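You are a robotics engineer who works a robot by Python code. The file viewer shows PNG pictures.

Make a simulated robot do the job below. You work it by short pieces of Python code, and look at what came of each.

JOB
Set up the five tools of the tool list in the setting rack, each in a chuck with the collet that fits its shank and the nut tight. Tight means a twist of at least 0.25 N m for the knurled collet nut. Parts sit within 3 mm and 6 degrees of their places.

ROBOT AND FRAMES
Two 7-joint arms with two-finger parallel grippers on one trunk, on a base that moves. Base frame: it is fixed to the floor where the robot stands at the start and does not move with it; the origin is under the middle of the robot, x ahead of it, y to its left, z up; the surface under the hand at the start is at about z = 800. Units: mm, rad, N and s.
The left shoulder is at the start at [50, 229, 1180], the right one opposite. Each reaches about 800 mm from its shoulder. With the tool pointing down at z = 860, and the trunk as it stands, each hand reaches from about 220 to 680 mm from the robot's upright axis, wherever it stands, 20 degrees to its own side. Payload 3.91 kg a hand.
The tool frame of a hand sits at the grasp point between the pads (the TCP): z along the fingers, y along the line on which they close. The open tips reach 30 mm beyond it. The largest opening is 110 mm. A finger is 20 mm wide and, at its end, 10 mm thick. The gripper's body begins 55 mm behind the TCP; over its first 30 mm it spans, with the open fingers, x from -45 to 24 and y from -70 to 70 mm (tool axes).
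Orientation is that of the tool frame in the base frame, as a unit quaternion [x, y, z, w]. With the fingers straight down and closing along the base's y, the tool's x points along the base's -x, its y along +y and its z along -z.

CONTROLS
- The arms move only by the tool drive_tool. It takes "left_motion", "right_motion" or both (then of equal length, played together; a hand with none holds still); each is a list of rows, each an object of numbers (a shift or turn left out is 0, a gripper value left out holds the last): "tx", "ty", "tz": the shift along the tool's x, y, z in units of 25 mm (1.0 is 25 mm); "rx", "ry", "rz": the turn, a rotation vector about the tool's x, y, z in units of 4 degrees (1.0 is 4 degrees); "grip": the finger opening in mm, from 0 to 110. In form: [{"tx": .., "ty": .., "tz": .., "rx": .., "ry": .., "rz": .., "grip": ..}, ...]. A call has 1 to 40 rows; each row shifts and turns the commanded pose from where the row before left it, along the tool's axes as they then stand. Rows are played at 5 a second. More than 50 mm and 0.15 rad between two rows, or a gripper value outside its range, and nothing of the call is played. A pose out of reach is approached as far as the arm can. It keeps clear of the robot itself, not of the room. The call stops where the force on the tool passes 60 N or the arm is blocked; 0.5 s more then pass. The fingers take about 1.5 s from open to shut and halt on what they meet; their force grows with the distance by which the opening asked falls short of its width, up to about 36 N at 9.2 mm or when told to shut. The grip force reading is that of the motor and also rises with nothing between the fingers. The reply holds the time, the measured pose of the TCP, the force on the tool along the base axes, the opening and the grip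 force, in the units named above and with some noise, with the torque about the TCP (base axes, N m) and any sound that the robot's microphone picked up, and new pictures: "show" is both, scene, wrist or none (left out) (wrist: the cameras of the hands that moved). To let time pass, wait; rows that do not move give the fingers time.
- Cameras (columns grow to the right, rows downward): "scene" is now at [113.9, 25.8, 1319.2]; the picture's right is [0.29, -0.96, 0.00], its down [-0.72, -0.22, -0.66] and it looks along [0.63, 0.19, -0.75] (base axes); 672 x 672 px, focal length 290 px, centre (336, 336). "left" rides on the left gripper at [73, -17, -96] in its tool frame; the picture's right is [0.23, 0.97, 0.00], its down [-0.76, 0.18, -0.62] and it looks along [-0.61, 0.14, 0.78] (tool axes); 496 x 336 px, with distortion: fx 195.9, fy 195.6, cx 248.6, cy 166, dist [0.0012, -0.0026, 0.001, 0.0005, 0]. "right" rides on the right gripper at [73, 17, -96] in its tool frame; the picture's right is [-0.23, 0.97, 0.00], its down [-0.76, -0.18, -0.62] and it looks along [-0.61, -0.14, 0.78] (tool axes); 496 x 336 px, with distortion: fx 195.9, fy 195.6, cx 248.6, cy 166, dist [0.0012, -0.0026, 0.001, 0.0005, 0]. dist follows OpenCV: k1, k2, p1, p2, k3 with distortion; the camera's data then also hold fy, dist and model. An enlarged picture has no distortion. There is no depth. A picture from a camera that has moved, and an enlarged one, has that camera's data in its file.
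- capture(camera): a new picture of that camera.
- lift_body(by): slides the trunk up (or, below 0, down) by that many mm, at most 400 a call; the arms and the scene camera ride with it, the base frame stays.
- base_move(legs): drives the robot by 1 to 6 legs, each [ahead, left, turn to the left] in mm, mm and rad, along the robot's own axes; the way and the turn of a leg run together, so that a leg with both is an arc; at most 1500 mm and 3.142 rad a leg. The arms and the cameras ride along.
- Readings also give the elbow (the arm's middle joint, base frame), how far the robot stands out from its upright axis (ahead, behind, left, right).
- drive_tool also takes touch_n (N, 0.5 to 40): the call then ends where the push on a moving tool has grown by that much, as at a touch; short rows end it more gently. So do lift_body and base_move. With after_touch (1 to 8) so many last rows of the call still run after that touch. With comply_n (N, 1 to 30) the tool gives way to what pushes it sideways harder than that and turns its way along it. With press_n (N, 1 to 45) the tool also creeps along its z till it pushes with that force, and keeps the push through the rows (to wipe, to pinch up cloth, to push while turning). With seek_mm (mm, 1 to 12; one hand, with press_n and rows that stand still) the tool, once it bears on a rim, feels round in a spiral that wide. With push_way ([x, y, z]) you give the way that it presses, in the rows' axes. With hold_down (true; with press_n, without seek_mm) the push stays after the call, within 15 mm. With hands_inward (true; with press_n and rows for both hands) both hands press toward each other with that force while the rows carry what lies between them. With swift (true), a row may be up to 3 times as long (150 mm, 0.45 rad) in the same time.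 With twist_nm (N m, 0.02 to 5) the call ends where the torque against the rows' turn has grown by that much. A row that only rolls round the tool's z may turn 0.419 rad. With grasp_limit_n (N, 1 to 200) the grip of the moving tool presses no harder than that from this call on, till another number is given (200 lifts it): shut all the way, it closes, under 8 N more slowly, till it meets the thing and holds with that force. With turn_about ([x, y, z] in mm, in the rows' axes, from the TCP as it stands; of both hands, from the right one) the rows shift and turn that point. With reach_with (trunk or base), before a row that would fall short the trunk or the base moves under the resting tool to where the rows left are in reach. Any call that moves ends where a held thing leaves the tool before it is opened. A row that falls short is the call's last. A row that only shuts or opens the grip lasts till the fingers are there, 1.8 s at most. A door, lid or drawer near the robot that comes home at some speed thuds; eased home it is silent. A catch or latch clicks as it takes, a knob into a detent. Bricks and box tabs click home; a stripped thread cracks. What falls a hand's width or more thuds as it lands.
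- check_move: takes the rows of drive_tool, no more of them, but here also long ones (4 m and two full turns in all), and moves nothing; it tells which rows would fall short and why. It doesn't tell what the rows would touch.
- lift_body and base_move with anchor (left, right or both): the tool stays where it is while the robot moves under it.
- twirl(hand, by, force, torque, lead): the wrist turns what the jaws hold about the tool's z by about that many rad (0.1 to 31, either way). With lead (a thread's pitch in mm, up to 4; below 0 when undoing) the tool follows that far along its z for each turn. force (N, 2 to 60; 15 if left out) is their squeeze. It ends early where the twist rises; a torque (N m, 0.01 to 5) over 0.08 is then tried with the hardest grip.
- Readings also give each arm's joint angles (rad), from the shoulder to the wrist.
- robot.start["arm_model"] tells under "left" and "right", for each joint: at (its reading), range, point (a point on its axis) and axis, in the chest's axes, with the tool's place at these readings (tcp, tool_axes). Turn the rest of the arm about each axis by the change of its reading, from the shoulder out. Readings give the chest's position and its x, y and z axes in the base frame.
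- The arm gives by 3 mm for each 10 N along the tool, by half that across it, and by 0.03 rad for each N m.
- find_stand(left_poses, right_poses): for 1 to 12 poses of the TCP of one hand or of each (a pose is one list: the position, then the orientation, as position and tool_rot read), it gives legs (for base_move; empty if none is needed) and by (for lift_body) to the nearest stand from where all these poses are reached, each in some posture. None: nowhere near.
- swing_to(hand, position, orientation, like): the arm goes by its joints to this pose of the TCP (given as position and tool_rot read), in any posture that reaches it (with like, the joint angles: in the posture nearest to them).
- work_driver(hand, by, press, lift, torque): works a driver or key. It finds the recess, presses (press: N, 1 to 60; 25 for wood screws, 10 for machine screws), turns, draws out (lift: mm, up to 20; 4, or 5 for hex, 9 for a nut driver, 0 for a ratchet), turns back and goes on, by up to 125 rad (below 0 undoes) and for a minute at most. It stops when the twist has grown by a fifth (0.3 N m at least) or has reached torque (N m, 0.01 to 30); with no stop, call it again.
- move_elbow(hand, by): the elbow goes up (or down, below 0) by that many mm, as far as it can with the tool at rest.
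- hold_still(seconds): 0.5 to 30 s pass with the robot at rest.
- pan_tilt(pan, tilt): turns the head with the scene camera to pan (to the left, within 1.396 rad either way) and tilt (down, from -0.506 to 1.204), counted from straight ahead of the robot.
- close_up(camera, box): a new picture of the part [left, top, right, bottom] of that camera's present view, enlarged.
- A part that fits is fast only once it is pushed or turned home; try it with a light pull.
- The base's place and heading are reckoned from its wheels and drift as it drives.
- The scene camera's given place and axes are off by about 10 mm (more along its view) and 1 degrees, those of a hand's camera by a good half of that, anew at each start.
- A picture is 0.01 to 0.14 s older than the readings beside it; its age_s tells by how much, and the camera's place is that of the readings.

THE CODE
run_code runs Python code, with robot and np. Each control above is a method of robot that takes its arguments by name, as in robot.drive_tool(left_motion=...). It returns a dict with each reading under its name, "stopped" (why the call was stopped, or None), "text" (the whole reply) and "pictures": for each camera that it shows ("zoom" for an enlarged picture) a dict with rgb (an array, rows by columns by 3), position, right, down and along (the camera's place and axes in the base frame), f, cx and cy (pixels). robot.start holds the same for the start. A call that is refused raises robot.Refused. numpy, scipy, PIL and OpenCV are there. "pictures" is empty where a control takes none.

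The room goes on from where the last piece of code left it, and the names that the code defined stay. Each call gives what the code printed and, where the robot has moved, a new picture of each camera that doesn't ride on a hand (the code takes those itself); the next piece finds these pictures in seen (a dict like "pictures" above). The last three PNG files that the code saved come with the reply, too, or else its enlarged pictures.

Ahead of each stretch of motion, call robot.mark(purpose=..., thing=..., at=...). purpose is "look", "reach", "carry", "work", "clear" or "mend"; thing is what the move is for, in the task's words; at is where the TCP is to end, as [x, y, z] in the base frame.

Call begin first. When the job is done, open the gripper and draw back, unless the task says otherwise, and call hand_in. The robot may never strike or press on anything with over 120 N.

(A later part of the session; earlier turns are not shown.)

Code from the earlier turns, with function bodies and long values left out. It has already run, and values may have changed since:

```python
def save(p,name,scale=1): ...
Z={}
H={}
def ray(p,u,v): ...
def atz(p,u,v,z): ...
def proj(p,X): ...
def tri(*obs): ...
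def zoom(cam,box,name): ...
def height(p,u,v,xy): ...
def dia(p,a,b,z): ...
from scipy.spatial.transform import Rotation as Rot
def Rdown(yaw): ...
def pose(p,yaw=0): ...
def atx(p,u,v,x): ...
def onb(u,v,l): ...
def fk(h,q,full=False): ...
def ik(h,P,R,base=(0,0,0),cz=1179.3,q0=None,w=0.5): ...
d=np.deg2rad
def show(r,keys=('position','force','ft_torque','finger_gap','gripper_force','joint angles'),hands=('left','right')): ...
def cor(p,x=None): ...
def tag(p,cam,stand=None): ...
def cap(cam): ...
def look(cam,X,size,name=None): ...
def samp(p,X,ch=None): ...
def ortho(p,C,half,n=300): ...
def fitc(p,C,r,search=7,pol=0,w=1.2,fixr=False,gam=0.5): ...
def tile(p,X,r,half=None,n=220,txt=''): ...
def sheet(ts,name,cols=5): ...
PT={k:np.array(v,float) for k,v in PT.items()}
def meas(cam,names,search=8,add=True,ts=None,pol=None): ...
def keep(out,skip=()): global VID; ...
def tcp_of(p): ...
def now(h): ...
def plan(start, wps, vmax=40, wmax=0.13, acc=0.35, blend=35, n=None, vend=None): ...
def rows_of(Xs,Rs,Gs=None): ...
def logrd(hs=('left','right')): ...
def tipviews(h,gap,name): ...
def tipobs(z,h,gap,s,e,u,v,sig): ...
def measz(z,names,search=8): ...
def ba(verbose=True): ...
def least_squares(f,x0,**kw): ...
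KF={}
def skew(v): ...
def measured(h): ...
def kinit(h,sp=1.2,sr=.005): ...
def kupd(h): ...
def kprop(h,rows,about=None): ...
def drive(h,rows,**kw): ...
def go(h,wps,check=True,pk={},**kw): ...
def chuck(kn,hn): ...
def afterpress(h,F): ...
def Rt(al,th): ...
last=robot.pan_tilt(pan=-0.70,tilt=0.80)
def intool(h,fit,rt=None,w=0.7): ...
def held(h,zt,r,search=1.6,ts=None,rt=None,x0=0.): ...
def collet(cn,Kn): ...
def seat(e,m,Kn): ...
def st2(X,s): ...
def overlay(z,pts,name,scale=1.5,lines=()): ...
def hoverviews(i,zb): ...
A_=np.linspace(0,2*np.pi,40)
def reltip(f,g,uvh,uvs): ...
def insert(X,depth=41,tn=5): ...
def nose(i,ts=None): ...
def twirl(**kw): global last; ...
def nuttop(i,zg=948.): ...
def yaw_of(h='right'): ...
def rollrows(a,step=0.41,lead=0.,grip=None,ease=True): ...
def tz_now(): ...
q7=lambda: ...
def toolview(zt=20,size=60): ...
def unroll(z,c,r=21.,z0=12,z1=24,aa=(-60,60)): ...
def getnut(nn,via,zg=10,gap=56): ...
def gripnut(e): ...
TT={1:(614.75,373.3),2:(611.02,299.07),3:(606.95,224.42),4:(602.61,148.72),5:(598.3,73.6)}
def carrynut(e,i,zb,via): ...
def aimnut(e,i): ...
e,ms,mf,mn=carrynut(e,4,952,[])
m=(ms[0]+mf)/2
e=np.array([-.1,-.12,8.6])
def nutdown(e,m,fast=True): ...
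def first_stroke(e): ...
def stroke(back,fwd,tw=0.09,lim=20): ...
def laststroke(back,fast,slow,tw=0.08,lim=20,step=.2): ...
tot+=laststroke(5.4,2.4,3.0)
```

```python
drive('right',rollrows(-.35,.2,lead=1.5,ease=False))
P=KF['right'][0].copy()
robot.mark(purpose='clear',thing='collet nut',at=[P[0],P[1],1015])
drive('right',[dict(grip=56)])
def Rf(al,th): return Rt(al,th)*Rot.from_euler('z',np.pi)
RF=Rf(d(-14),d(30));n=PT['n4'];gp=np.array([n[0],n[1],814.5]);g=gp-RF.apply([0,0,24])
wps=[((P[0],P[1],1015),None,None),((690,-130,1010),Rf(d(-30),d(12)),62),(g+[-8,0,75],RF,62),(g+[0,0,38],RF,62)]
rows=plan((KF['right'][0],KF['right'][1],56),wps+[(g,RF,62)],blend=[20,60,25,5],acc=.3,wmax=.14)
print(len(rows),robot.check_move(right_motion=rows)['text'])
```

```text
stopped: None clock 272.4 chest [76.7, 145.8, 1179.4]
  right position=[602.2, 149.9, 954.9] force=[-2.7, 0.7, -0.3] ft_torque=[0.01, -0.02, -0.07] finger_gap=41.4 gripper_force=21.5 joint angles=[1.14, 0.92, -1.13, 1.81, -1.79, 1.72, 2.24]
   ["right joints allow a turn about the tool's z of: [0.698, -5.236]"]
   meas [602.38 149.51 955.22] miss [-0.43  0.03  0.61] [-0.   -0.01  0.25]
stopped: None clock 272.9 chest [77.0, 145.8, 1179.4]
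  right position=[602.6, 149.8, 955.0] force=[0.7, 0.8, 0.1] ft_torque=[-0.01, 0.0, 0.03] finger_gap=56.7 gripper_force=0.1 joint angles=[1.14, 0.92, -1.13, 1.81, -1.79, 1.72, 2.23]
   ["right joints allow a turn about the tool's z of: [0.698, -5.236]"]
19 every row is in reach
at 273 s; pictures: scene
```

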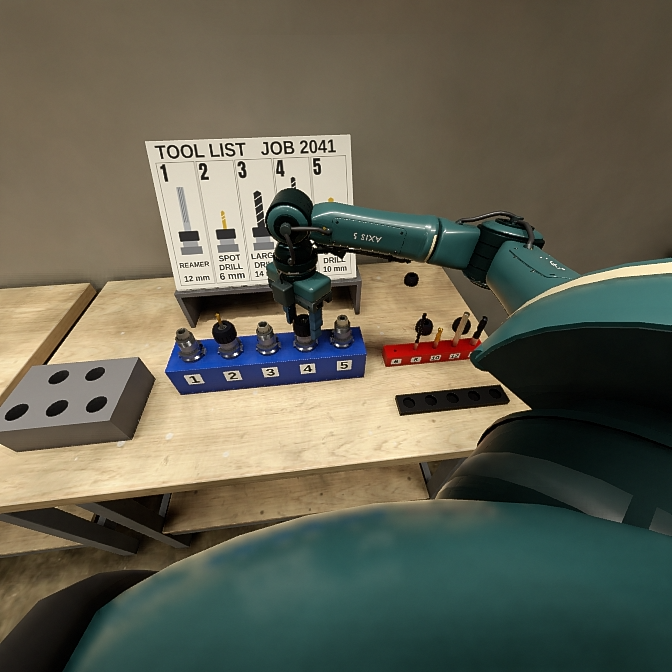

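```python
robot.mark(purpose='reach',thing='collet nut',at=list(g))
go('right',wps,pk=dict(blend=[20,60,25],acc=.3,wmax=.14))
ts=[];P,R=now('right');o=meas('right',['n4'],search=6,ts=ts);e=intool('right',o['n4'],16.95);print('nut top rel. TCP',R.apply(e),P+R.apply(e))
sheet(ts,'s.png',1);save(H['right'],'right.png',2);print(last['right_elbow'])
```

```text
stopped: None clock 277.0 chest [77.4, 146.1, 1176.5]
  right position=[860.9, -191.3, 873.3] force=[-0.2, -0.2, 0.0] ft_torque=[0.01, 0.0, 0.02] finger_gap=61.3 gripper_force=0.1 joint angles=[1.03, 1.18, -1.22, 0.88, -1.92, 0.87, 0.58]
   ["right joints allow a turn about the tool's z of: [2.443, -3.491]"]
   meas [ 861.4  -191.54  872.63] miss [ 0.75 -2.57 -0.65] [-0.04  0.08  0.1 ]
right n4 [ 871.61 -191.51  825.05] d [-0.69  0.37] r 16.90 e 0.03
nut top rel. TCP [  9.7    0.32 -47.24] [ 871.6  -191.47  824.72]
[477.6, -206.8, 1109.8]
at 277 s; pictures: scene, s.png, right.png
```

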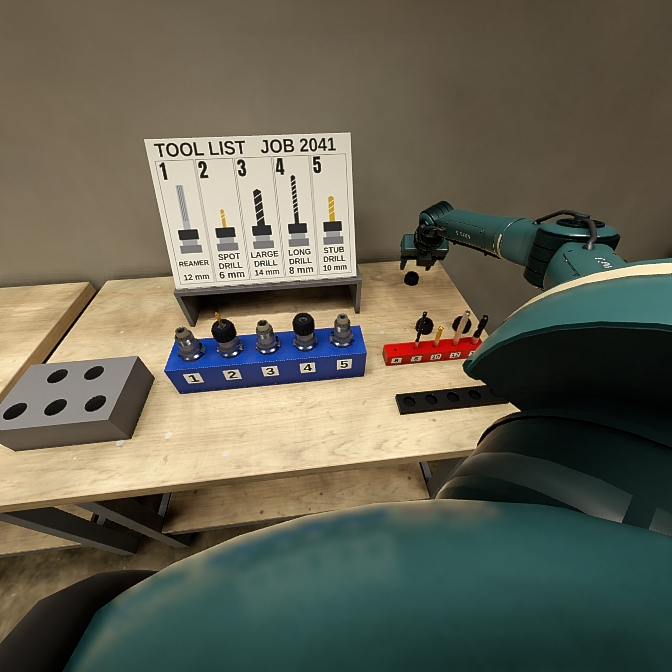

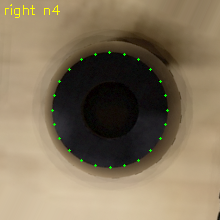

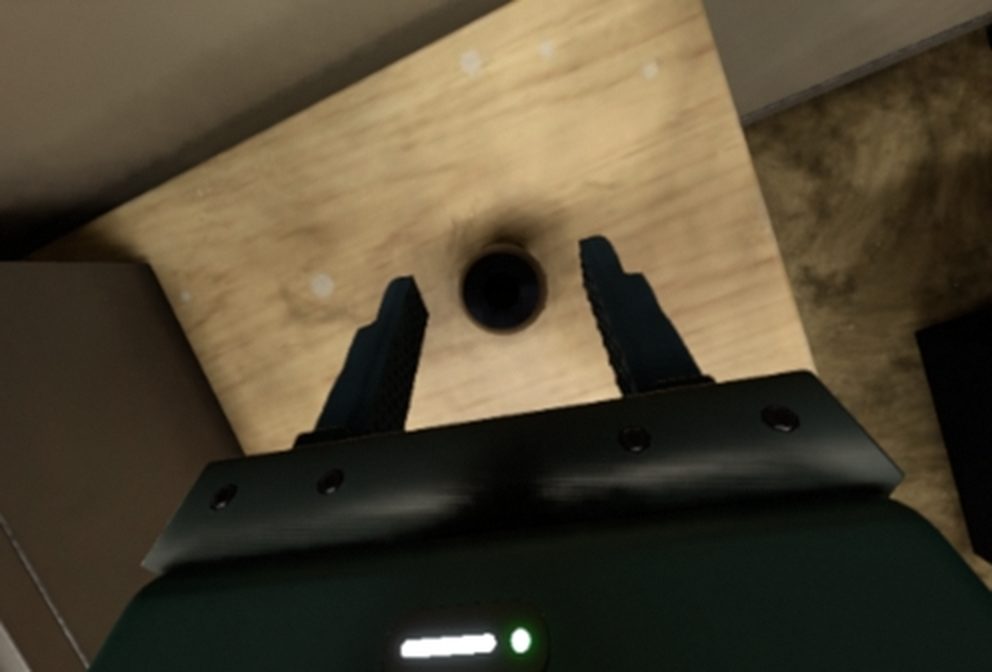

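```python
want=RF.apply([0,0,24])+[-1,.25,10.5];dl=R.apply(e)-want;P=KF['right'][0].copy();print(dl)
go('right',[(P+[dl[0],dl[1],-12],None,None),(P+dl,None,None)],pk=dict(vmax=15,blend=6))
ts=[];P,R=now('right');o=meas('right',['n4'],search=4,ts=ts);e=intool('right',o['n4'],16.95);dl=R.apply(e)-want;print('left to go',dl)
assert np.abs(dl).max()<3
dt=R.inv().apply(dl)
drive('right',[dict(ty=dt[1]*.8/25,grip=52),dict(grip=0)] if abs(dt[1])>.7 else [dict(grip=0)],grasp_limit_n=200)
def heldw(e0,ts=None):
    P,R=now('right');X=P+R.apply(e0);z=look('right',X,60);f=(*fitc(z,X,16.95,2.5,w=.6),z);e=intool('right',f,16.95)
    if ts is not None: ts.append(tile(z,f[0],f[1],txt='held'))
    print('held',e,'r %.2f e %.2f'%f[1:3]);assert abs(f[1]-16.95)<.4;return e
e=heldw([e[0],0,e[2]],ts);sheet(ts,'s.png',2)
cap('scene');overlay(look('scene',PT['n4'],70,'sv'),[],'sv.png',1)
```

```text
[ -0.95   2.97 -36.96]
stopped: None clock 278.4 chest [77.5, 146.1, 1176.4]
  right position=[859.1, -185.5, 836.6] force=[0.2, -0.2, 0.6] ft_torque=[0.0, 0.0, 0.0] finger_gap=61.3 gripper_force=0.0 joint angles=[0.97, 1.12, -1.22, 0.81, -1.91, 0.79, 0.58]
   ["right joints allow a turn about the tool's z of: [2.443, -3.491]"]
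   meas [ 859.54 -186.58  836.59] miss [-0.55  1.07  0.71] [0.04 0.03 0.13]
right n4 [ 870.93 -191.66  825.05] d [-1.37  0.22] r 17.03 e 0.03
left to go [ 0.31 -1.4  -0.77]
stopped: None clock 280.0 chest [77.4, 146.1, 1176.4]
  right position=[860.9, -185.0, 836.0] force=[0.0, 0.1, 0.7] ft_torque=[0.05, -0.03, -0.01] finger_gap=41.0 gripper_force=35.5 joint angles=[0.97, 1.12, -1.22, 0.8, -1.9, 0.79, 0.57]
   ["right joints allow a turn about the tool's z of: [2.443, -3.491]"]
   meas [ 860.91 -186.97  836.37] miss [1.24 1.22 0.29] [ 0.01 -0.03  0.05]
held [ 3.82 -0.13 14.51] r 17.02 e 0.03
at 280 s; pictures: scene, s.png, sv.png
```

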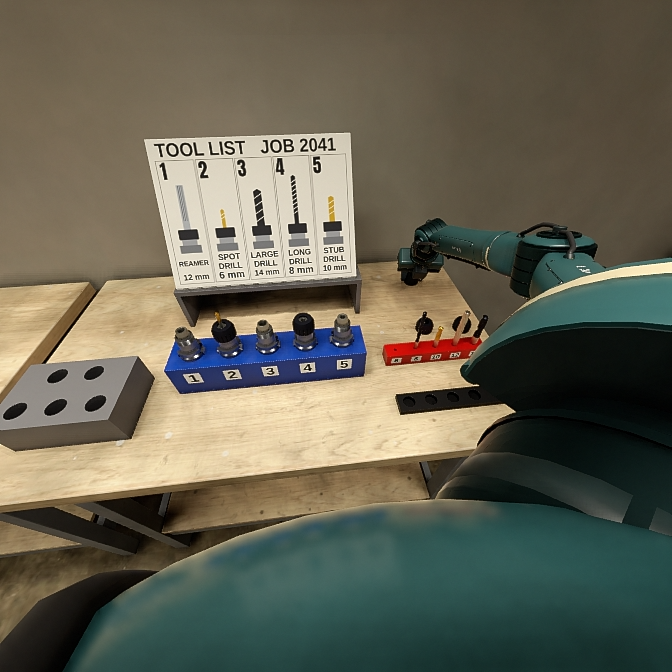

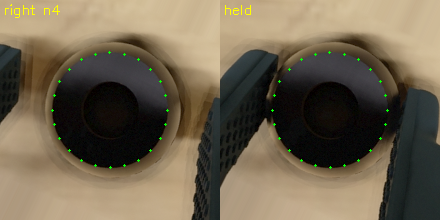

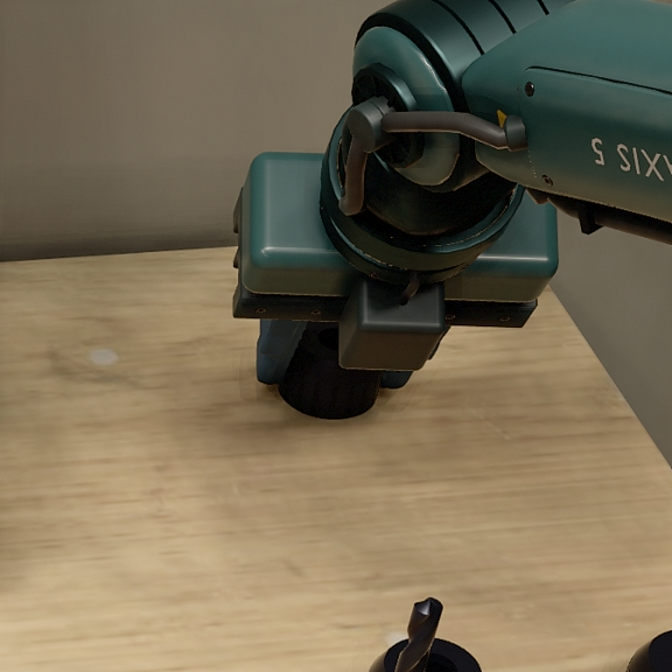

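```python
P=KF['right'][0].copy();R1=Rf(d(5),d(30));t=np.array([TT[1][0]+.7,TT[1][1]-1.2,977.5])-R1.apply(e)
robot.mark(purpose='carry',thing='collet nut',at=list(t-[0,0,25]))
go('right',[(P+[-5,0,70],RF,None),((660,-130,1035),None,None),((560,200,1040),R1,None),(t+[0,0,35],None,None),(t,None,None)],pk=dict(blend=[35,80,60,20],acc=.25))
ts=[];e=heldw(e,ts);P,R=tcp_of(H['right'])
N=P+R.apply(e);print('nut top',N)
z=look('right',np.r_[TT[1],935],80,'lv');overlay(z,[np.r_[TT[1],944.4]],'lv.png',2)
z2=look('right',np.r_[TT[2],948],60);f=(*fitc(z2,np.r_[TT[2],948],16.95,4,w=.6),z2);ts.append(tile(z2,f[0],f[1]));print('nut 2',f[:3],P+R.apply(intool('right',f,16.95)))
sheet(ts,'s.png',2);cap('scene');overlay(look('scene',np.r_[TT[1],945],70,'sv'),[],'sv.png',1.5)
```

```text
stopped: None clock 285.4 chest [76.0, 146.0, 1178.7]
  right position=[603.0, 372.7, 987.0] force=[1.5, 0.7, -1.0] ft_torque=[0.01, 0.03, 0.02] finger_gap=41.1 gripper_force=35.7 joint angles=[1.43, 0.3, -1.47, 1.48, -2.23, 1.64, 1.58]
   ["right joints allow a turn about the tool's z of: [1.745, -4.712]"]
   meas [603.82 372.52 986.95] miss [-1.12  1.47 -1.2 ] [-0.01 -0.02  0.28]
held [ 4.   -0.08 14.22] r 17.01 e 0.07
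nut top [615.17 373.41 976.58]
nut 2 (array([611.86, 299.44, 948.  ]), np.float64(17.07985347354808), np.float64(0.09089430194346056)) [611.91 299.76 948.87]
at 285 s; pictures: scene, lv.png, s.png, sv.png
```

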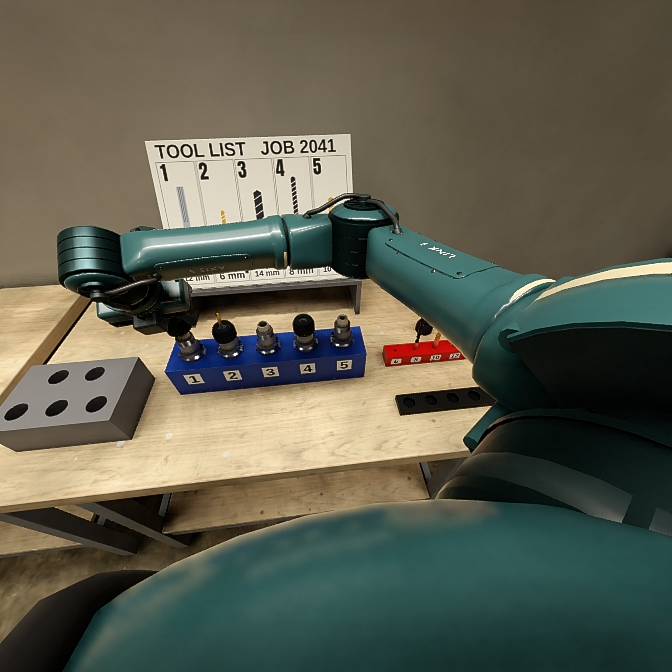

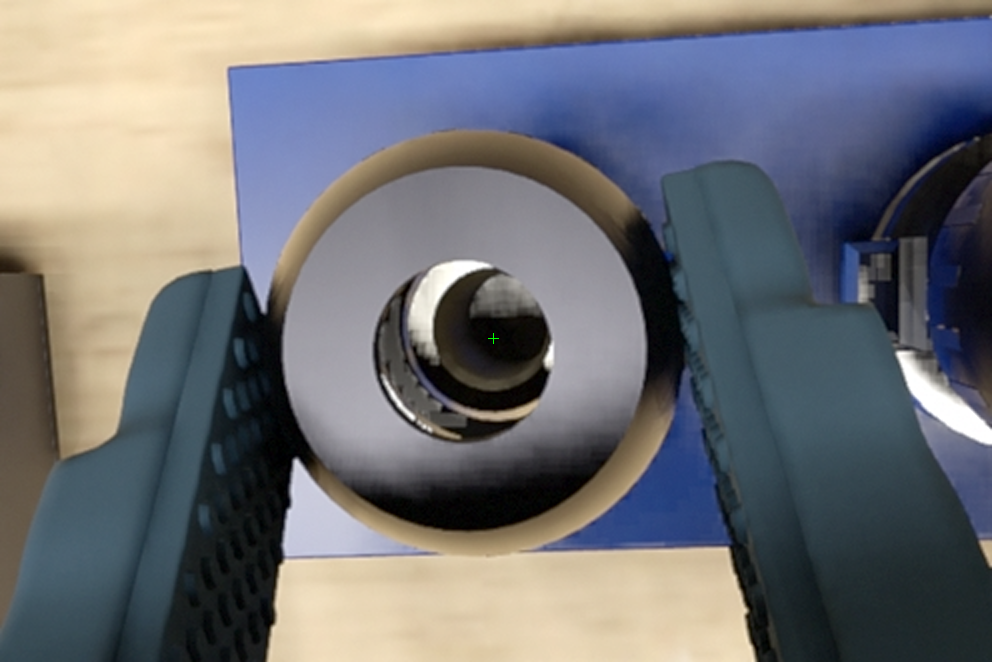

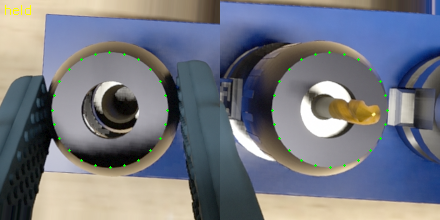

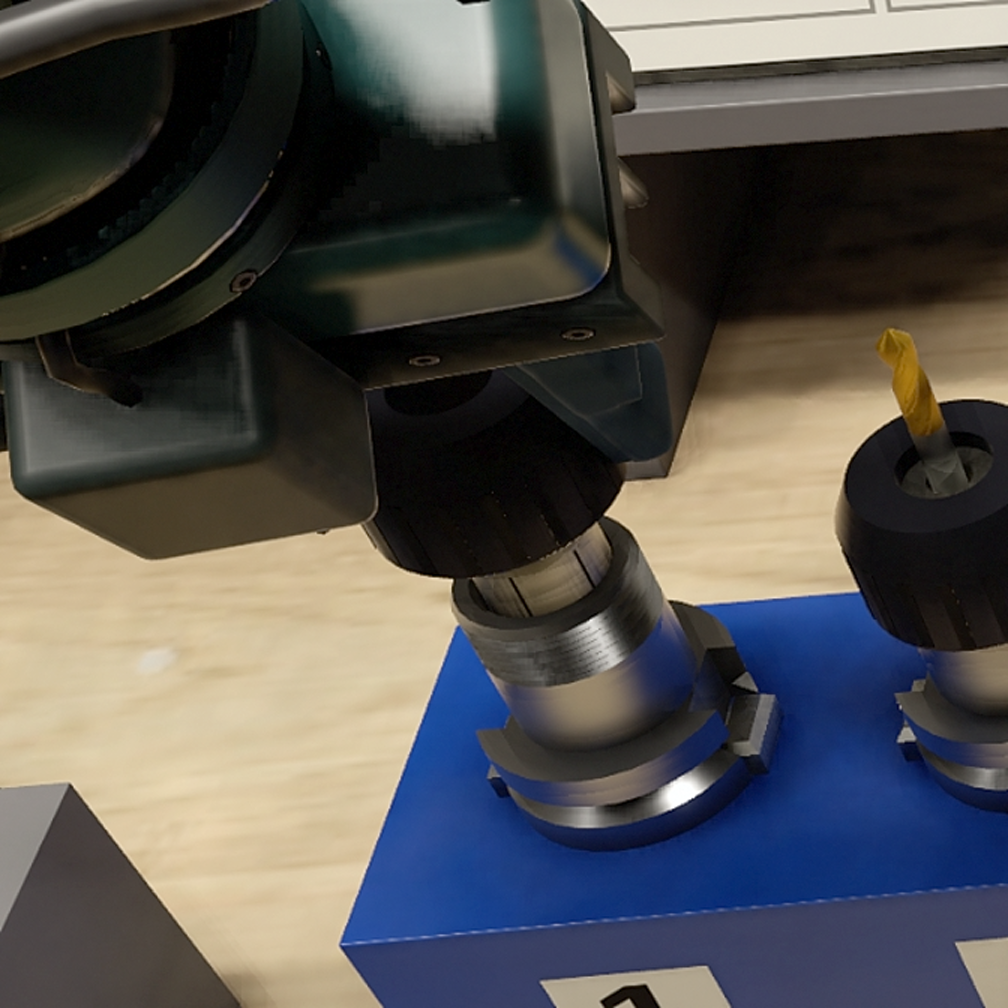

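```python
z=Z['lv'];C=np.r_[TT[1],944.4];f1=fitc(z,C,6.9,2,w=.5,fixr=True);f2=fitc(z,C,9.76,2,w=.5,fixr=True);print(f1,f2)
ax=np.array([f1[0][:2],f[0][:2]+[3.9,74.25]]).mean(0);dl=ax-N[:2];print('shift',dl)
assert np.abs(dl).max()<2
P=KF['right'][0].copy();gap=N[2]-26-930.8;z0=measured('right')[0][2]-gap
go('right',[(P+[dl[0],dl[1],-6],None,None),(P+[dl[0],dl[1],-gap-9],None,None)],pk=dict(vmax=3.5,acc=1,blend=2.5),touch_n=5)
print('rim below nose',z0-measured('right')[0][2])
e=heldw(e);P,R=tcp_of(H['right']);N=P+R.apply(e);z=look('right',np.r_[TT[1],945],70,'lv');f1=fitc(z,C,6.9,2,w=.5,fixr=True);print(N,f1);overlay(z,[f1[0]],'lv.png',2)
cap('scene');overlay(look('scene',np.r_[TT[1],930],70,'sv'),[],'sv.png',1)
```

```text
(array([615.71, 373.39, 944.4 ]), np.float64(6.898241036841738), np.float64(0.08787359403259877)) (array([616.19, 373.24, 944.4 ]), np.float64(9.733983901146594), np.float64(0.042255272448232864))
shift [0.57 0.13]
stopped: stopped in row 9 (right hand): the force on the tool changed by as much as was asked; the commanded pose now lies on the row's line, as far along as the tool got clock 287.7 chest [76.5, 146.4, 1180.7]
  right position=[604.3, 371.8, 968.5] force=[-0.6, -0.6, 0.0] ft_torque=[0.0, 0.02, -0.02] finger_gap=40.8 gripper_force=35.8 joint angles=[1.41, 0.3, -1.5, 1.47, -2.25, 1.6, 1.6]
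   ["right joints allow a turn about the tool's z of: [1.745, -4.712]", "stopped in row 9 (right hand): the force on the tool changed by as much as was asked; the commanded pose now lies on the row's line, as far along as the tool got"]
   meas [605.05 370.84 968.22] miss [ 0.35 -1.19  9.59] [-0.01 -0.07  0.3 ]
rim below nose -1.0474760787993773
held [ 4.08 -0.08 14.13] r 16.97 e 0.06
[616.36 370.95 957.76] (array([615.56, 370.9 , 944.4 ]), np.float64(6.923236691046024), np.float64(0.08344671442728299))
at 288 s; pictures: scene, lv.png, sv.png
```

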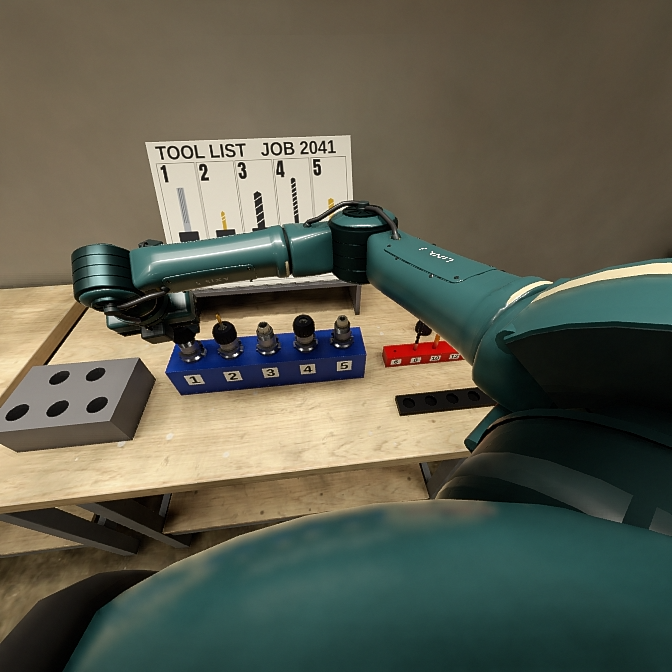

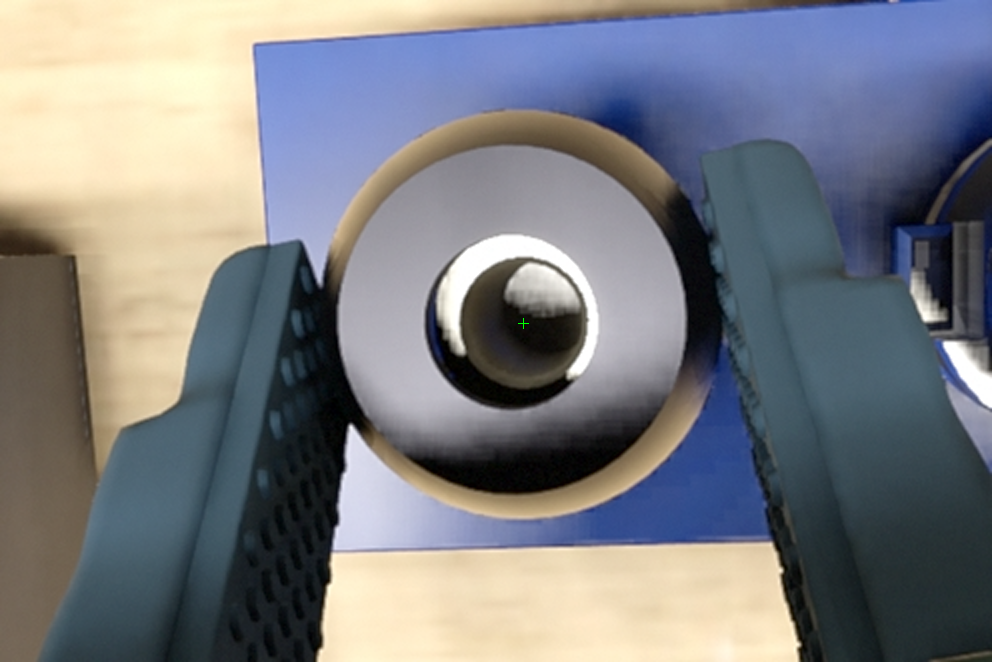

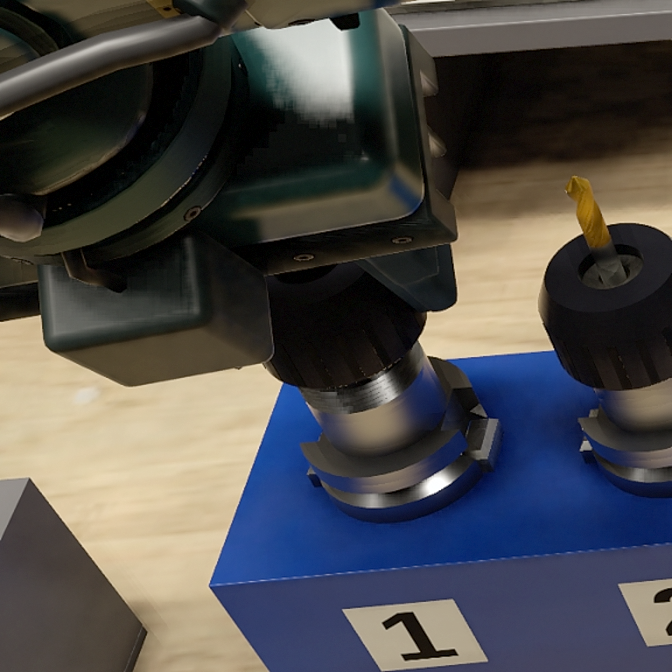

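```python
P=KF['right'][0].copy()
go('right',[(P+[-1,0,.4],None,None),(P+[-1,0,-9],None,None)],pk=dict(vmax=1.6,acc=1,blend=0),touch_n=5)
print('rim below nose',z0-measured('right')[0][2])
e=heldw(e);P,R=tcp_of(H['right']);N=P+R.apply(e);z=look('right',np.r_[TT[1],945],70,'lv');f1=fitc(z,C,6.9,3.5,w=.5,fixr=True);print(N,f1)
```

```text
stopped: stopped in row 5 (right hand): the force on the tool changed by as much as was asked; the commanded pose now lies on the row's line, as far along as the tool got clock 289.2 chest [76.4, 146.3, 1180.7]
  right position=[603.2, 371.9, 969.4] force=[0.0, -0.1, 0.8] ft_torque=[0.02, 0.01, -0.01] finger_gap=40.8 gripper_force=36.0 joint angles=[1.41, 0.3, -1.5, 1.48, -2.26, 1.6, 1.61]
   ["right joints allow a turn about the tool's z of: [1.745, -4.712]", "stopped in row 5 (right hand): the force on the tool changed by as much as was asked; the commanded pose now lies on the row's line, as far along as the tool got"]
   meas [603.8  370.86 968.35] miss [ 0.08 -0.57  9.14] [ 0.24 -0.08  0.18]
rim below nose -1.176443505075781
held [ 4.12 -0.08 14.06] r 16.96 e 0.06
[614.97 370.92 957.21] (array([615.58, 371.7 , 944.4 ]), np.float64(6.873484969147471), np.float64(0.07707204829368956))
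at 289 s; pictures: scene, 715_zoom.png, 716_zoom.png
```

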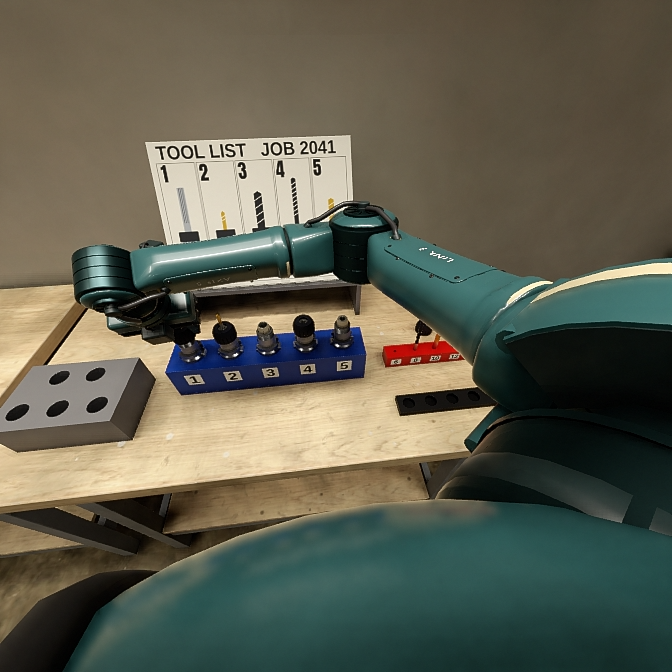

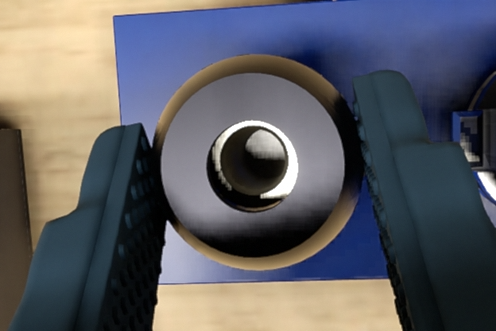

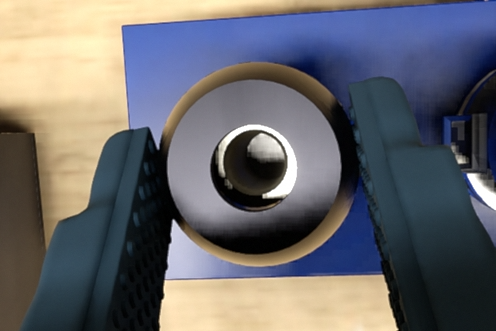

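```python
pw=[float(x) for x in KF['right'][1].inv().apply([0,0,-1])]
drive('right',[{'tz':0}]*2,press_n=6,seek_mm=2,push_way=pw)
print('rim below nose',z0-measured('right')[0][2])
e=heldw(e);P,R=tcp_of(H['right']);N=P+R.apply(e);z=look('right',np.r_[TT[1],945],70,'lv');f1=fitc(z,C,6.9,3.5,w=.5,fixr=True);print(N,f1)
cap('scene');overlay(look('scene',np.r_[TT[1],930],70,'sv'),[],'sv.png',1)
```

```text
stopped: None clock 306.3 chest [76.1, 146.3, 1180.7]
  right position=[604.9, 370.7, 968.4] force=[-0.5, 1.4, 3.7] ft_torque=[0.08, -0.08, 0.05] finger_gap=40.9 gripper_force=35.2 joint angles=[1.4, 0.3, -1.49, 1.48, -2.26, 1.61, 1.61]
   ["right joints allow a turn about the tool's z of: [1.745, -4.712]", 'the right tool went since the first touch: [1.5, -0.4, 0.0]']
   meas [605.58 369.59 968.14] miss [ 1.26 -1.6  -0.08] [ 0.34 -0.16 -0.8 ]
rim below nose -0.969185937994439
held [ 4.2  -0.08 13.97] r 16.97 e 0.06
[616.89 369.4  957.93] (array([616.68, 371.28, 944.4 ]), np.float64(6.942509074551287), np.float64(0.0700019881612764))
at 306 s; pictures: scene, sv.png
```

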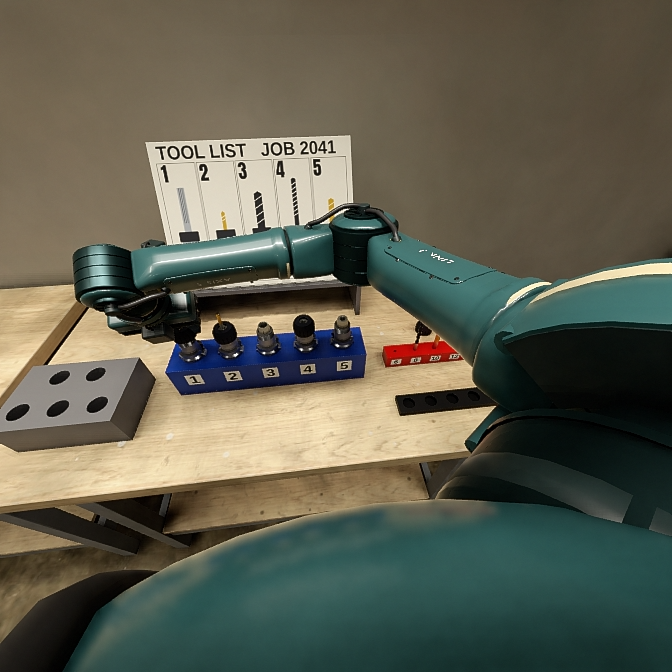

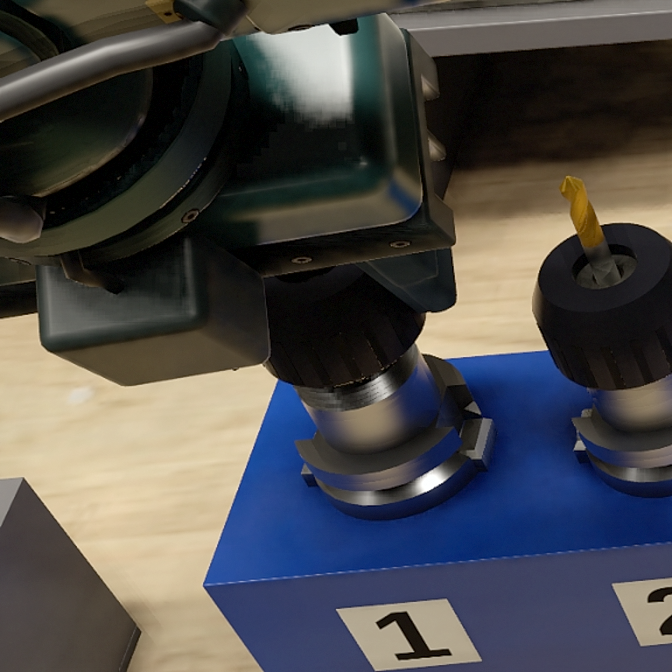

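```python
def nutoff(e,r=6.9):
    e=heldw(e);P,R=tcp_of(H['right']);N=P+R.apply(e);ts=[]
    z=look('right',np.r_[TT[1],945],50,'lv');f1=fitc(z,C,r,3.5,w=.5,fixr=True);ts.append(tile(z,f1[0],f1[1],n=330))
    fh=fitc(z,N,8.5,1,w=.4);ts.append(tile(z,fh[0],fh[1],n=330))
    N2=np.r_[TT[2],948];z2=look('right',N2,60);f=fitc(z2,N2,16.95,4,w=.6);sheet(ts,'s.png',2)
    a=f1[0][:2]-N[:2];b=f[0][:2]+[3.9,74.25]-N[:2];print('nut top z %.1f'%N[2],'to collet',a,'via nut 2',b,'hole-outer',fh[0]-N);return e,a,b,N
robot.mark(purpose='mend',thing='collet nut',at=[604.5,371.7,963])
e,a,b,N=nutoff(e)
kinit('right',1,.004);P=KF['right'][0].copy();dl=(a+b)/2
go('right',[(P+[0,0,3.2],None,None),(P+[dl[0],dl[1]*.9,3.2],None,None)],pk=dict(vmax=2,acc=1,blend=0))
e,a,b,N=nutoff(e)
```

```text
held [ 4.2  -0.08 13.97] r 16.95 e 0.06
nut top z 957.9 to collet [-0.21  1.87] via nut 2 [-0.98  1.9 ] hole-outer [-0.01 -0.1   0.  ]
stopped: None clock 307.6 chest [76.6, 146.4, 1180.7]
  right position=[605.8, 371.8, 969.4] force=[-0.5, 0.6, -0.6] ft_torque=[-0.01, 0.03, -0.06] finger_gap=40.9 gripper_force=35.8 joint angles=[1.4, 0.3, -1.49, 1.47, -2.26, 1.6, 1.59]
   ["right joints allow a turn about the tool's z of: [1.745, -4.712]"]
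   meas [605.78 370.72 969.26] miss [ 0.79 -0.57 -2.08] [-0.36  0.17  1.21]
held [ 4.16 -0.07 14.01] r 16.94 e 0.06
nut top z 959.1 to collet [-0.02  1.28] via nut 2 [-0.64  1.14] hole-outer [ 0.   -0.09  0.  ]
at 308 s; pictures: scene, s.png
```

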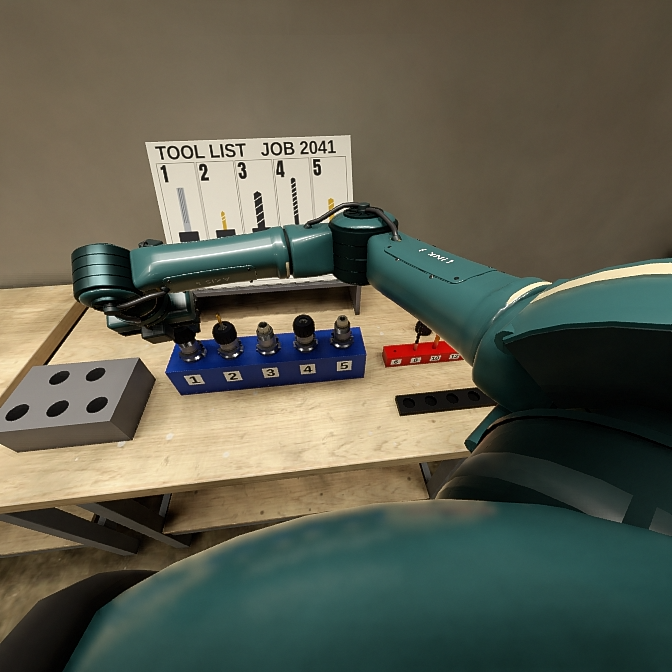

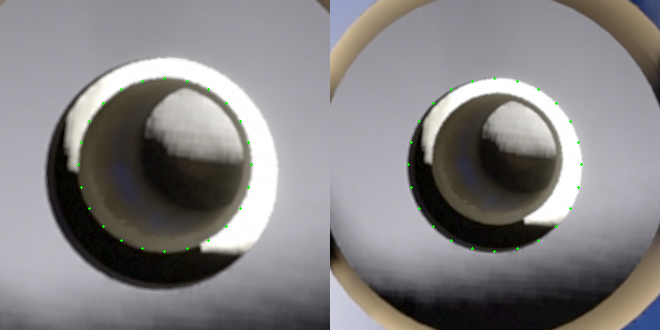

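```python
P=KF['right'][0].copy();dl=(a+b)/2
go('right',[(P+[dl[0],dl[1],-.5],None,None)],pk=dict(vmax=2,acc=1,blend=0))
e,a,b,N=nutoff(e)
dl=(a+b)/2
if np.linalg.norm(dl)<.55:
    P=KF['right'][0].copy()
    go('right',[(P+[dl[0]*.5,dl[1]*.5,-.5],None,None),(P+[dl[0]*.5,dl[1]*.5,-10],None,None)],pk=dict(vmax=1.6,acc=1,blend=0),touch_n=5)
    e,a,b,N=nutoff(e)
```

```text
stopped: None clock 308.3 chest [76.6, 146.4, 1180.8]
  right position=[605.5, 373.0, 969.6] force=[0.3, -0.1, -1.0] ft_torque=[0.02, 0.01, -0.03] finger_gap=40.9 gripper_force=35.5 joint angles=[1.4, 0.29, -1.49, 1.47, -2.26, 1.6, 1.59]
   ["right joints allow a turn about the tool's z of: [1.745, -4.712]"]
   meas [606.32 372.74 968.35] miss [ 1.27  0.53 -1.61] [-0.26  0.12  0.8 ]
held [ 4.17 -0.06 14.  ] r 16.95 e 0.06
nut top z 957.1 to collet [-0.64  0.08] via nut 2 [-1.26  0.69] hole-outer [ 0.02 -0.09  0.  ]
at 308 s; pictures: scene, s.png
```

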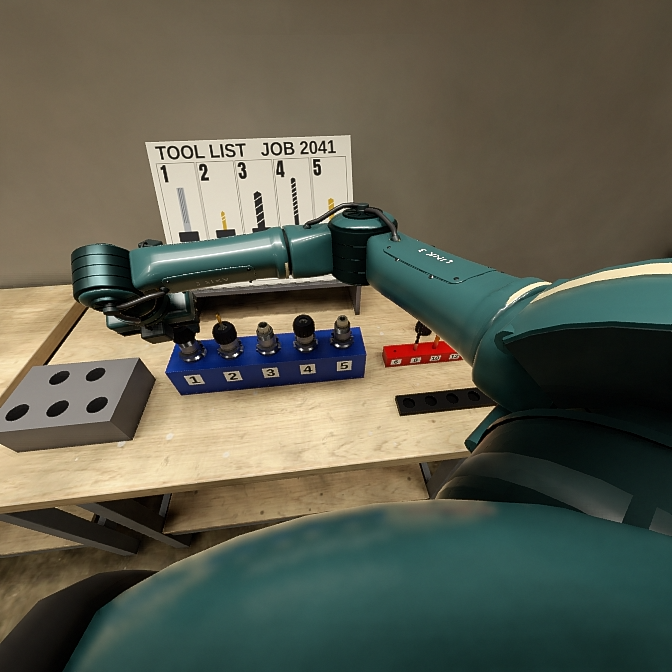

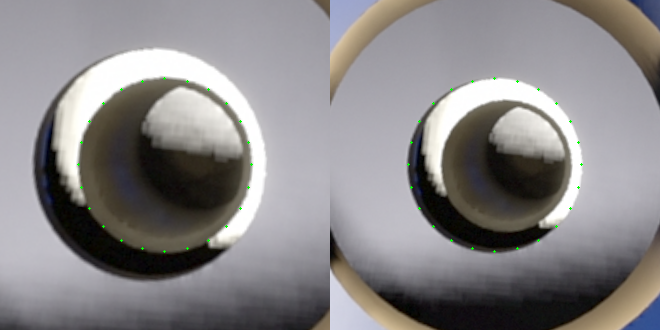

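```python
P=KF['right'][0].copy()
go('right',[(P+[-.9,.2,0],None,None),(P+[-.9,.3,-10],None,None)],pk=dict(vmax=1.2,acc=1,blend=0),touch_n=4)
e,a,b,N=nutoff(e)
```

```text
stopped: stopped in row 7 (right hand): the force on the tool changed by as much as was asked; the commanded pose now lies on the row's line, as far along as the tool got clock 310.3 chest [76.7, 146.4, 1180.8]
  right position=[605.1, 372.8, 962.1] force=[0.9, -1.0, -1.4] ft_torque=[0.02, -0.01, 0.03] finger_gap=40.9 gripper_force=36.0 joint angles=[1.39, 0.29, -1.49, 1.47, -2.27, 1.6, 1.6]
   ["right joints allow a turn about the tool's z of: [1.745, -4.712]", "stopped in row 7 (right hand): the force on the tool changed by as much as was asked; the commanded pose now lies on the row's line, as far along as the tool got"]
   meas [605.28 372.64 962.63] miss [ 0.68 -0.06  3.11] [-0.22 -0.05  0.48]
held [ 4.13 -0.06 14.05] r 16.94 e 0.06
nut top z 953.1 to collet [-0.35 -0.32] via nut 2 [-0.28 -0.71] hole-outer [-0.02 -0.12  0.  ]
at 310 s; pictures: scene, s.png
```

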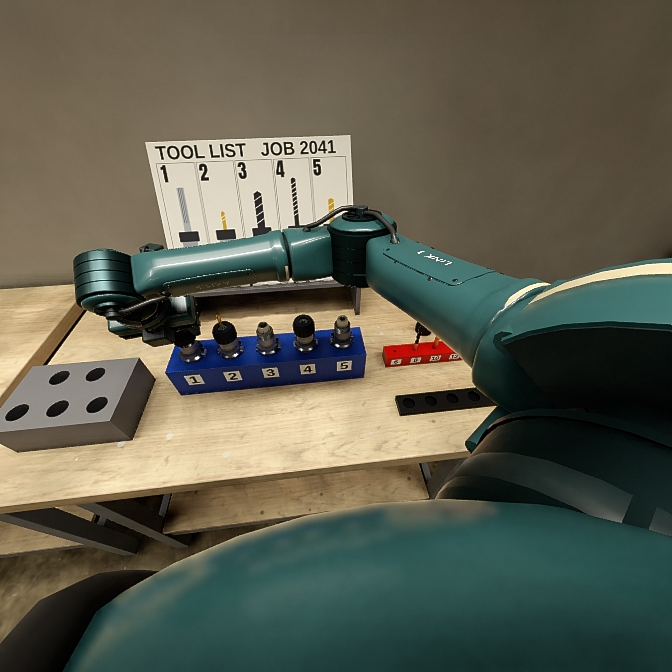

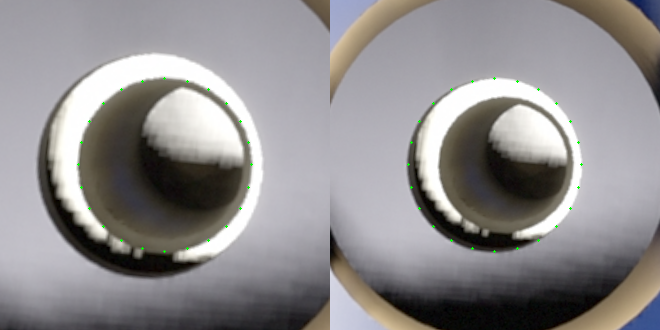

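```python
robot.mark(purpose='work',thing='collet nut',at=[615.6,372.6,957])
P,R=KF['right'][:2];Nc=P+R.apply(e);print(Nc)
drive('right',[dict(grip=52)])
go('right',[((Nc[0]-.3,Nc[1],961.3),Rf(d(25),0),None)],pk=dict(wmax=.14,acc=.5))
drive('right',rollrows(-(q7()+2.68)))
P,R=now('right');N=np.r_[TT[1],952.3];z=look('right',N,64,'lv');f=(*fitc(z,N,16.95,4,w=.8),z);m=intool('right',f,16.95);print(m,f[1:3],P+R.apply(m))
overlay(z,[],'lv.png',1.5,lines=[f[0]+f[1]*np.stack([np.cos(A_),np.sin(A_),0*A_],1)]);cap('scene');overlay(look('scene',np.r_[TT[1],930],70,'sv'),[],'sv.png',1)
```

```text
[615.57 373.61 952.58]
stopped: None clock 310.9 chest [76.5, 146.4, 1180.8]
  right position=[604.9, 373.0, 962.2] force=[0.2, -0.4, -0.1] ft_torque=[0.05, 0.01, -0.04] finger_gap=52.0 gripper_force=0.0 joint angles=[1.39, 0.29, -1.49, 1.47, -2.27, 1.59, 1.6]
   ["right joints allow a turn about the tool's z of: [1.745, -4.712]"]
stopped: None clock 312.5 chest [76.6, 146.4, 1180.8]
  right position=[614.5, 373.0, 961.2] force=[-0.5, 0.2, 0.1] ft_torque=[-0.02, 0.03, 0.02] finger_gap=52.0 gripper_force=0.0 joint angles=[1.4, 0.21, -1.35, 1.03, -1.8, 1.64, 0.88]
   ["right joints allow a turn about the tool's z of: [2.094, -3.84]"]
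   meas [613.88 373.36 961.15] miss [-1.39 -0.25 -0.15] [0.2  0.12 0.14]
stopped: None clock 314.8 chest [76.5, 146.4, 1180.8]
  right position=[614.7, 373.1, 960.9] force=[-0.6, -0.8, -0.1] ft_torque=[0.0, 0.02, -0.01] finger_gap=52.0 gripper_force=0.2 joint angles=[1.48, 0.22, -1.5, 1.03, -1.68, 1.56, -2.67]
   ["right joints allow a turn about the tool's z of: [5.76, -0.175]"]
   meas [615.16 372.8  961.05] miss [ 0.24 -0.76 -0.1 ] [ 0.16 -0.11  0.37]
[-0.98 -0.59  9.18] (np.float64(16.889498771083673), np.float64(0.03227972279999471)) [616.72 372.9  952.03]
at 315 s; pictures: scene, lv.png, sv.png
```

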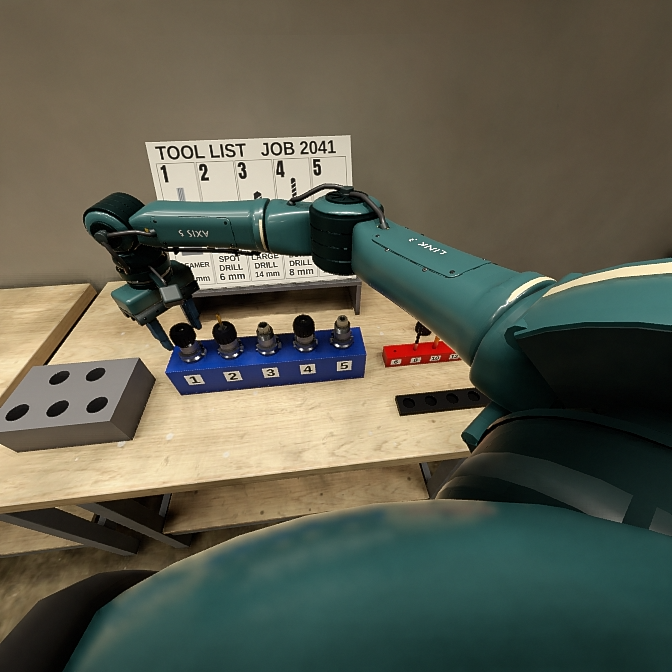

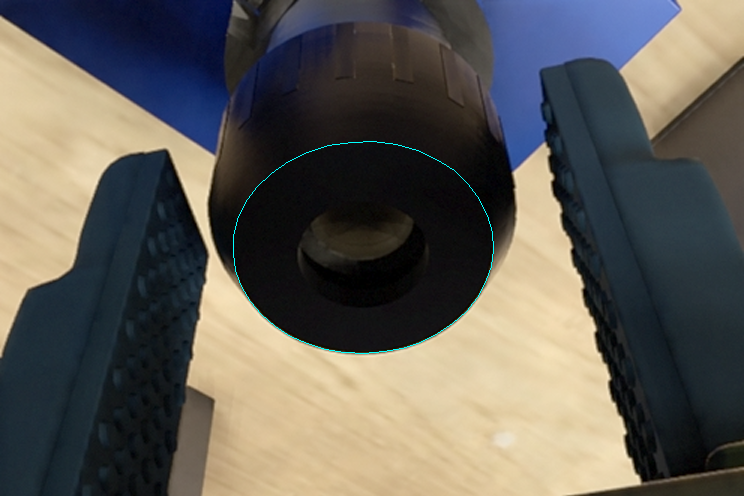

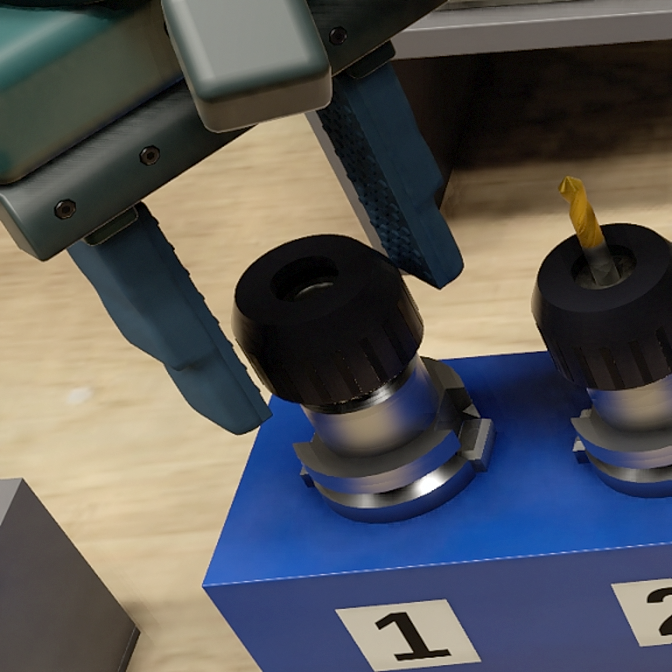

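```python
drive('right',[dict(tx=m[0]*.7/25,ty=m[1]*.7/25,grip=48),dict(grip=0)],grasp_limit_n=20)
tot=first_stroke([0,0]);print('total',tot)
assert not last['stopped']
for k in range(2):
    tot+=stroke(5.4,5.4);print('total',tot)
    if last['stopped']: break
assert not last['stopped']
tot+=laststroke(5.4,2.0,2.4);print('total',tot)
print(held('right',7.5,16.95,search=3),measured('right')[0])
```

```text
stopped: None clock 315.9 chest [76.5, 146.5, 1180.8]
  right position=[615.6, 373.6, 962.2] force=[-0.4, 0.1, 0.3] ft_torque=[0.03, -0.03, 0.0] finger_gap=41.3 gripper_force=18.0 joint angles=[1.48, 0.22, -1.5, 1.01, -1.67, 1.57, -2.68]
   ["right joints allow a turn about the tool's z of: [5.76, -0.175]"]
   meas [615.87 373.86 961.64] miss [0.15 0.18 0.51] [-0.33  0.06  0.55]
stopped: None clock 319.6 chest [76.2, 146.2, 1180.8]
  right position=[614.1, 373.2, 960.0] force=[1.0, 0.1, 5.1] ft_torque=[-0.06, 0.02, 0.02] finger_gap=41.0 gripper_force=17.1 joint angles=[1.4, 0.21, -1.33, 1.02, -1.83, 1.65, 2.71]
   ["right joints allow a turn about the tool's z of: [0.349, -5.585]"]
   meas [614.75 373.3  960.02] miss [-1.   -0.41 -1.24] [ 0.04 -0.23  0.27]
total 5.391
stopped: None clock 324.6 chest [76.5, 146.4, 1180.8]
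  right position=[615.3, 373.4, 958.2] force=[-0.5, 0.0, 0.3] ft_torque=[0.01, 0.02, 0.02] finger_gap=40.6 gripper_force=17.2 joint angles=[1.49, 0.22, -1.53, 1.02, -1.65, 1.55, -2.68]
   ["right joints allow a turn about the tool's z of: [5.76, -0.175]"]
   meas [615.68 372.56 957.35] miss [ 0.06 -1.1  -1.48] [-0.06  0.11  0.38]
stopped: None clock 328.8 chest [77.6, 146.8, 1184.8]
  right position=[615.6, 372.4, 956.9] force=[2.6, -0.6, 0.1] ft_torque=[0.04, -0.03, 0.04] finger_gap=40.4 gripper_force=17.3 joint angles=[1.38, 0.2, -1.33, 1.01, -1.84, 1.64, 2.71]
   ["right joints allow a turn about the tool's z of: [0.349, -5.585]"]
   meas [616.07 372.88 956.24] miss [ 0.44 -0.65  0.04] [-0.18 -0.02  0.12]
  stroke 5.38 z 956.9
total 10.776
stopped: None clock 333.4 chest [77.3, 146.8, 1184.8]
  right position=[615.1, 373.3, 955.1] force=[0.0, 0.0, 0.4] ft_torque=[0.02, -0.12, 0.02] finger_gap=41.5 gripper_force=17.7 joint angles=[1.48, 0.22, -1.54, 1.02, -1.66, 1.54, -2.67]
   ["right joints allow a turn about the tool's z of: [5.76, -0.175]"]
   meas [615.64 373.07 954.76] miss [-0.02 -0.41 -1.46] [ 0.02 -0.11  0.22]
stopped: None clock 336.8 chest [77.1, 146.6, 1178.0]
  right position=[615.5, 374.0, 954.2] force=[1.6, -1.1, -0.6] ft_torque=[-0.02, -0.21, 0.02] finger_gap=41.5 gripper_force=17.3 joint angles=[1.41, 0.21, -1.38, 1.01, -1.79, 1.63, 2.71]
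   ["right joints allow a turn about the tool's z of: [0.349, -5.585]"]
   meas [615.55 373.78 954.09] miss [-0.1   0.34 -0.28] [-0.17  0.11  0.13]
  stroke 5.39 z 954.2
total 16.162
stopped: None clock 341.5 chest [76.8, 146.7, 1178.0]
  right position=[615.9, 372.7, 954.9] force=[0.4, 0.0, -1.0] ft_torque=[0.0, 0.02, 0.0] finger_gap=41.3 gripper_force=18.1 joint angles=[1.5, 0.22, -1.54, 1.01, -1.64, 1.54, -2.68]
   ["right joints allow a turn about the tool's z of: [5.76, -0.175]"]
   meas [616.06 373.07 954.98] miss [ 0.41 -0.39  0.66] [-0.08  0.07  0.15]
stopped: stopped in row 11 (right hand): the torque grew by the amount asked; the commanded pose is now the measured one clock 344.0 chest [77.4, 146.4, 1175.9]
  right position=[615.7, 374.7, 954.4] force=[0.7, 1.0, 0.4] ft_torque=[0.0, 0.04, -0.08] finger_gap=41.3 gripper_force=17.7 joint angles=[1.46, 0.22, -1.48, 1.02, -1.7, 1.57, 0.07]
   ["right joints allow a turn about the tool's z of: [2.967, -2.967]", 'stopped in row 11 (right hand): the torque grew by the amount asked; the commanded pose is now the measured one']
   meas [616.43 373.22 954.18] miss [ 0.74 -0.21  0.8 ] [-0.03 -0.13 95.01]
  stroke 2.75 z 954.4
total 18.907999999999998
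held [-0.75 -0.13  6.71] r 17.13 e 0.04
[-0.75 -0.13  6.71] [616.43 373.22 954.18]
at 344 s; pictures: scene, 785_zoom.png
```

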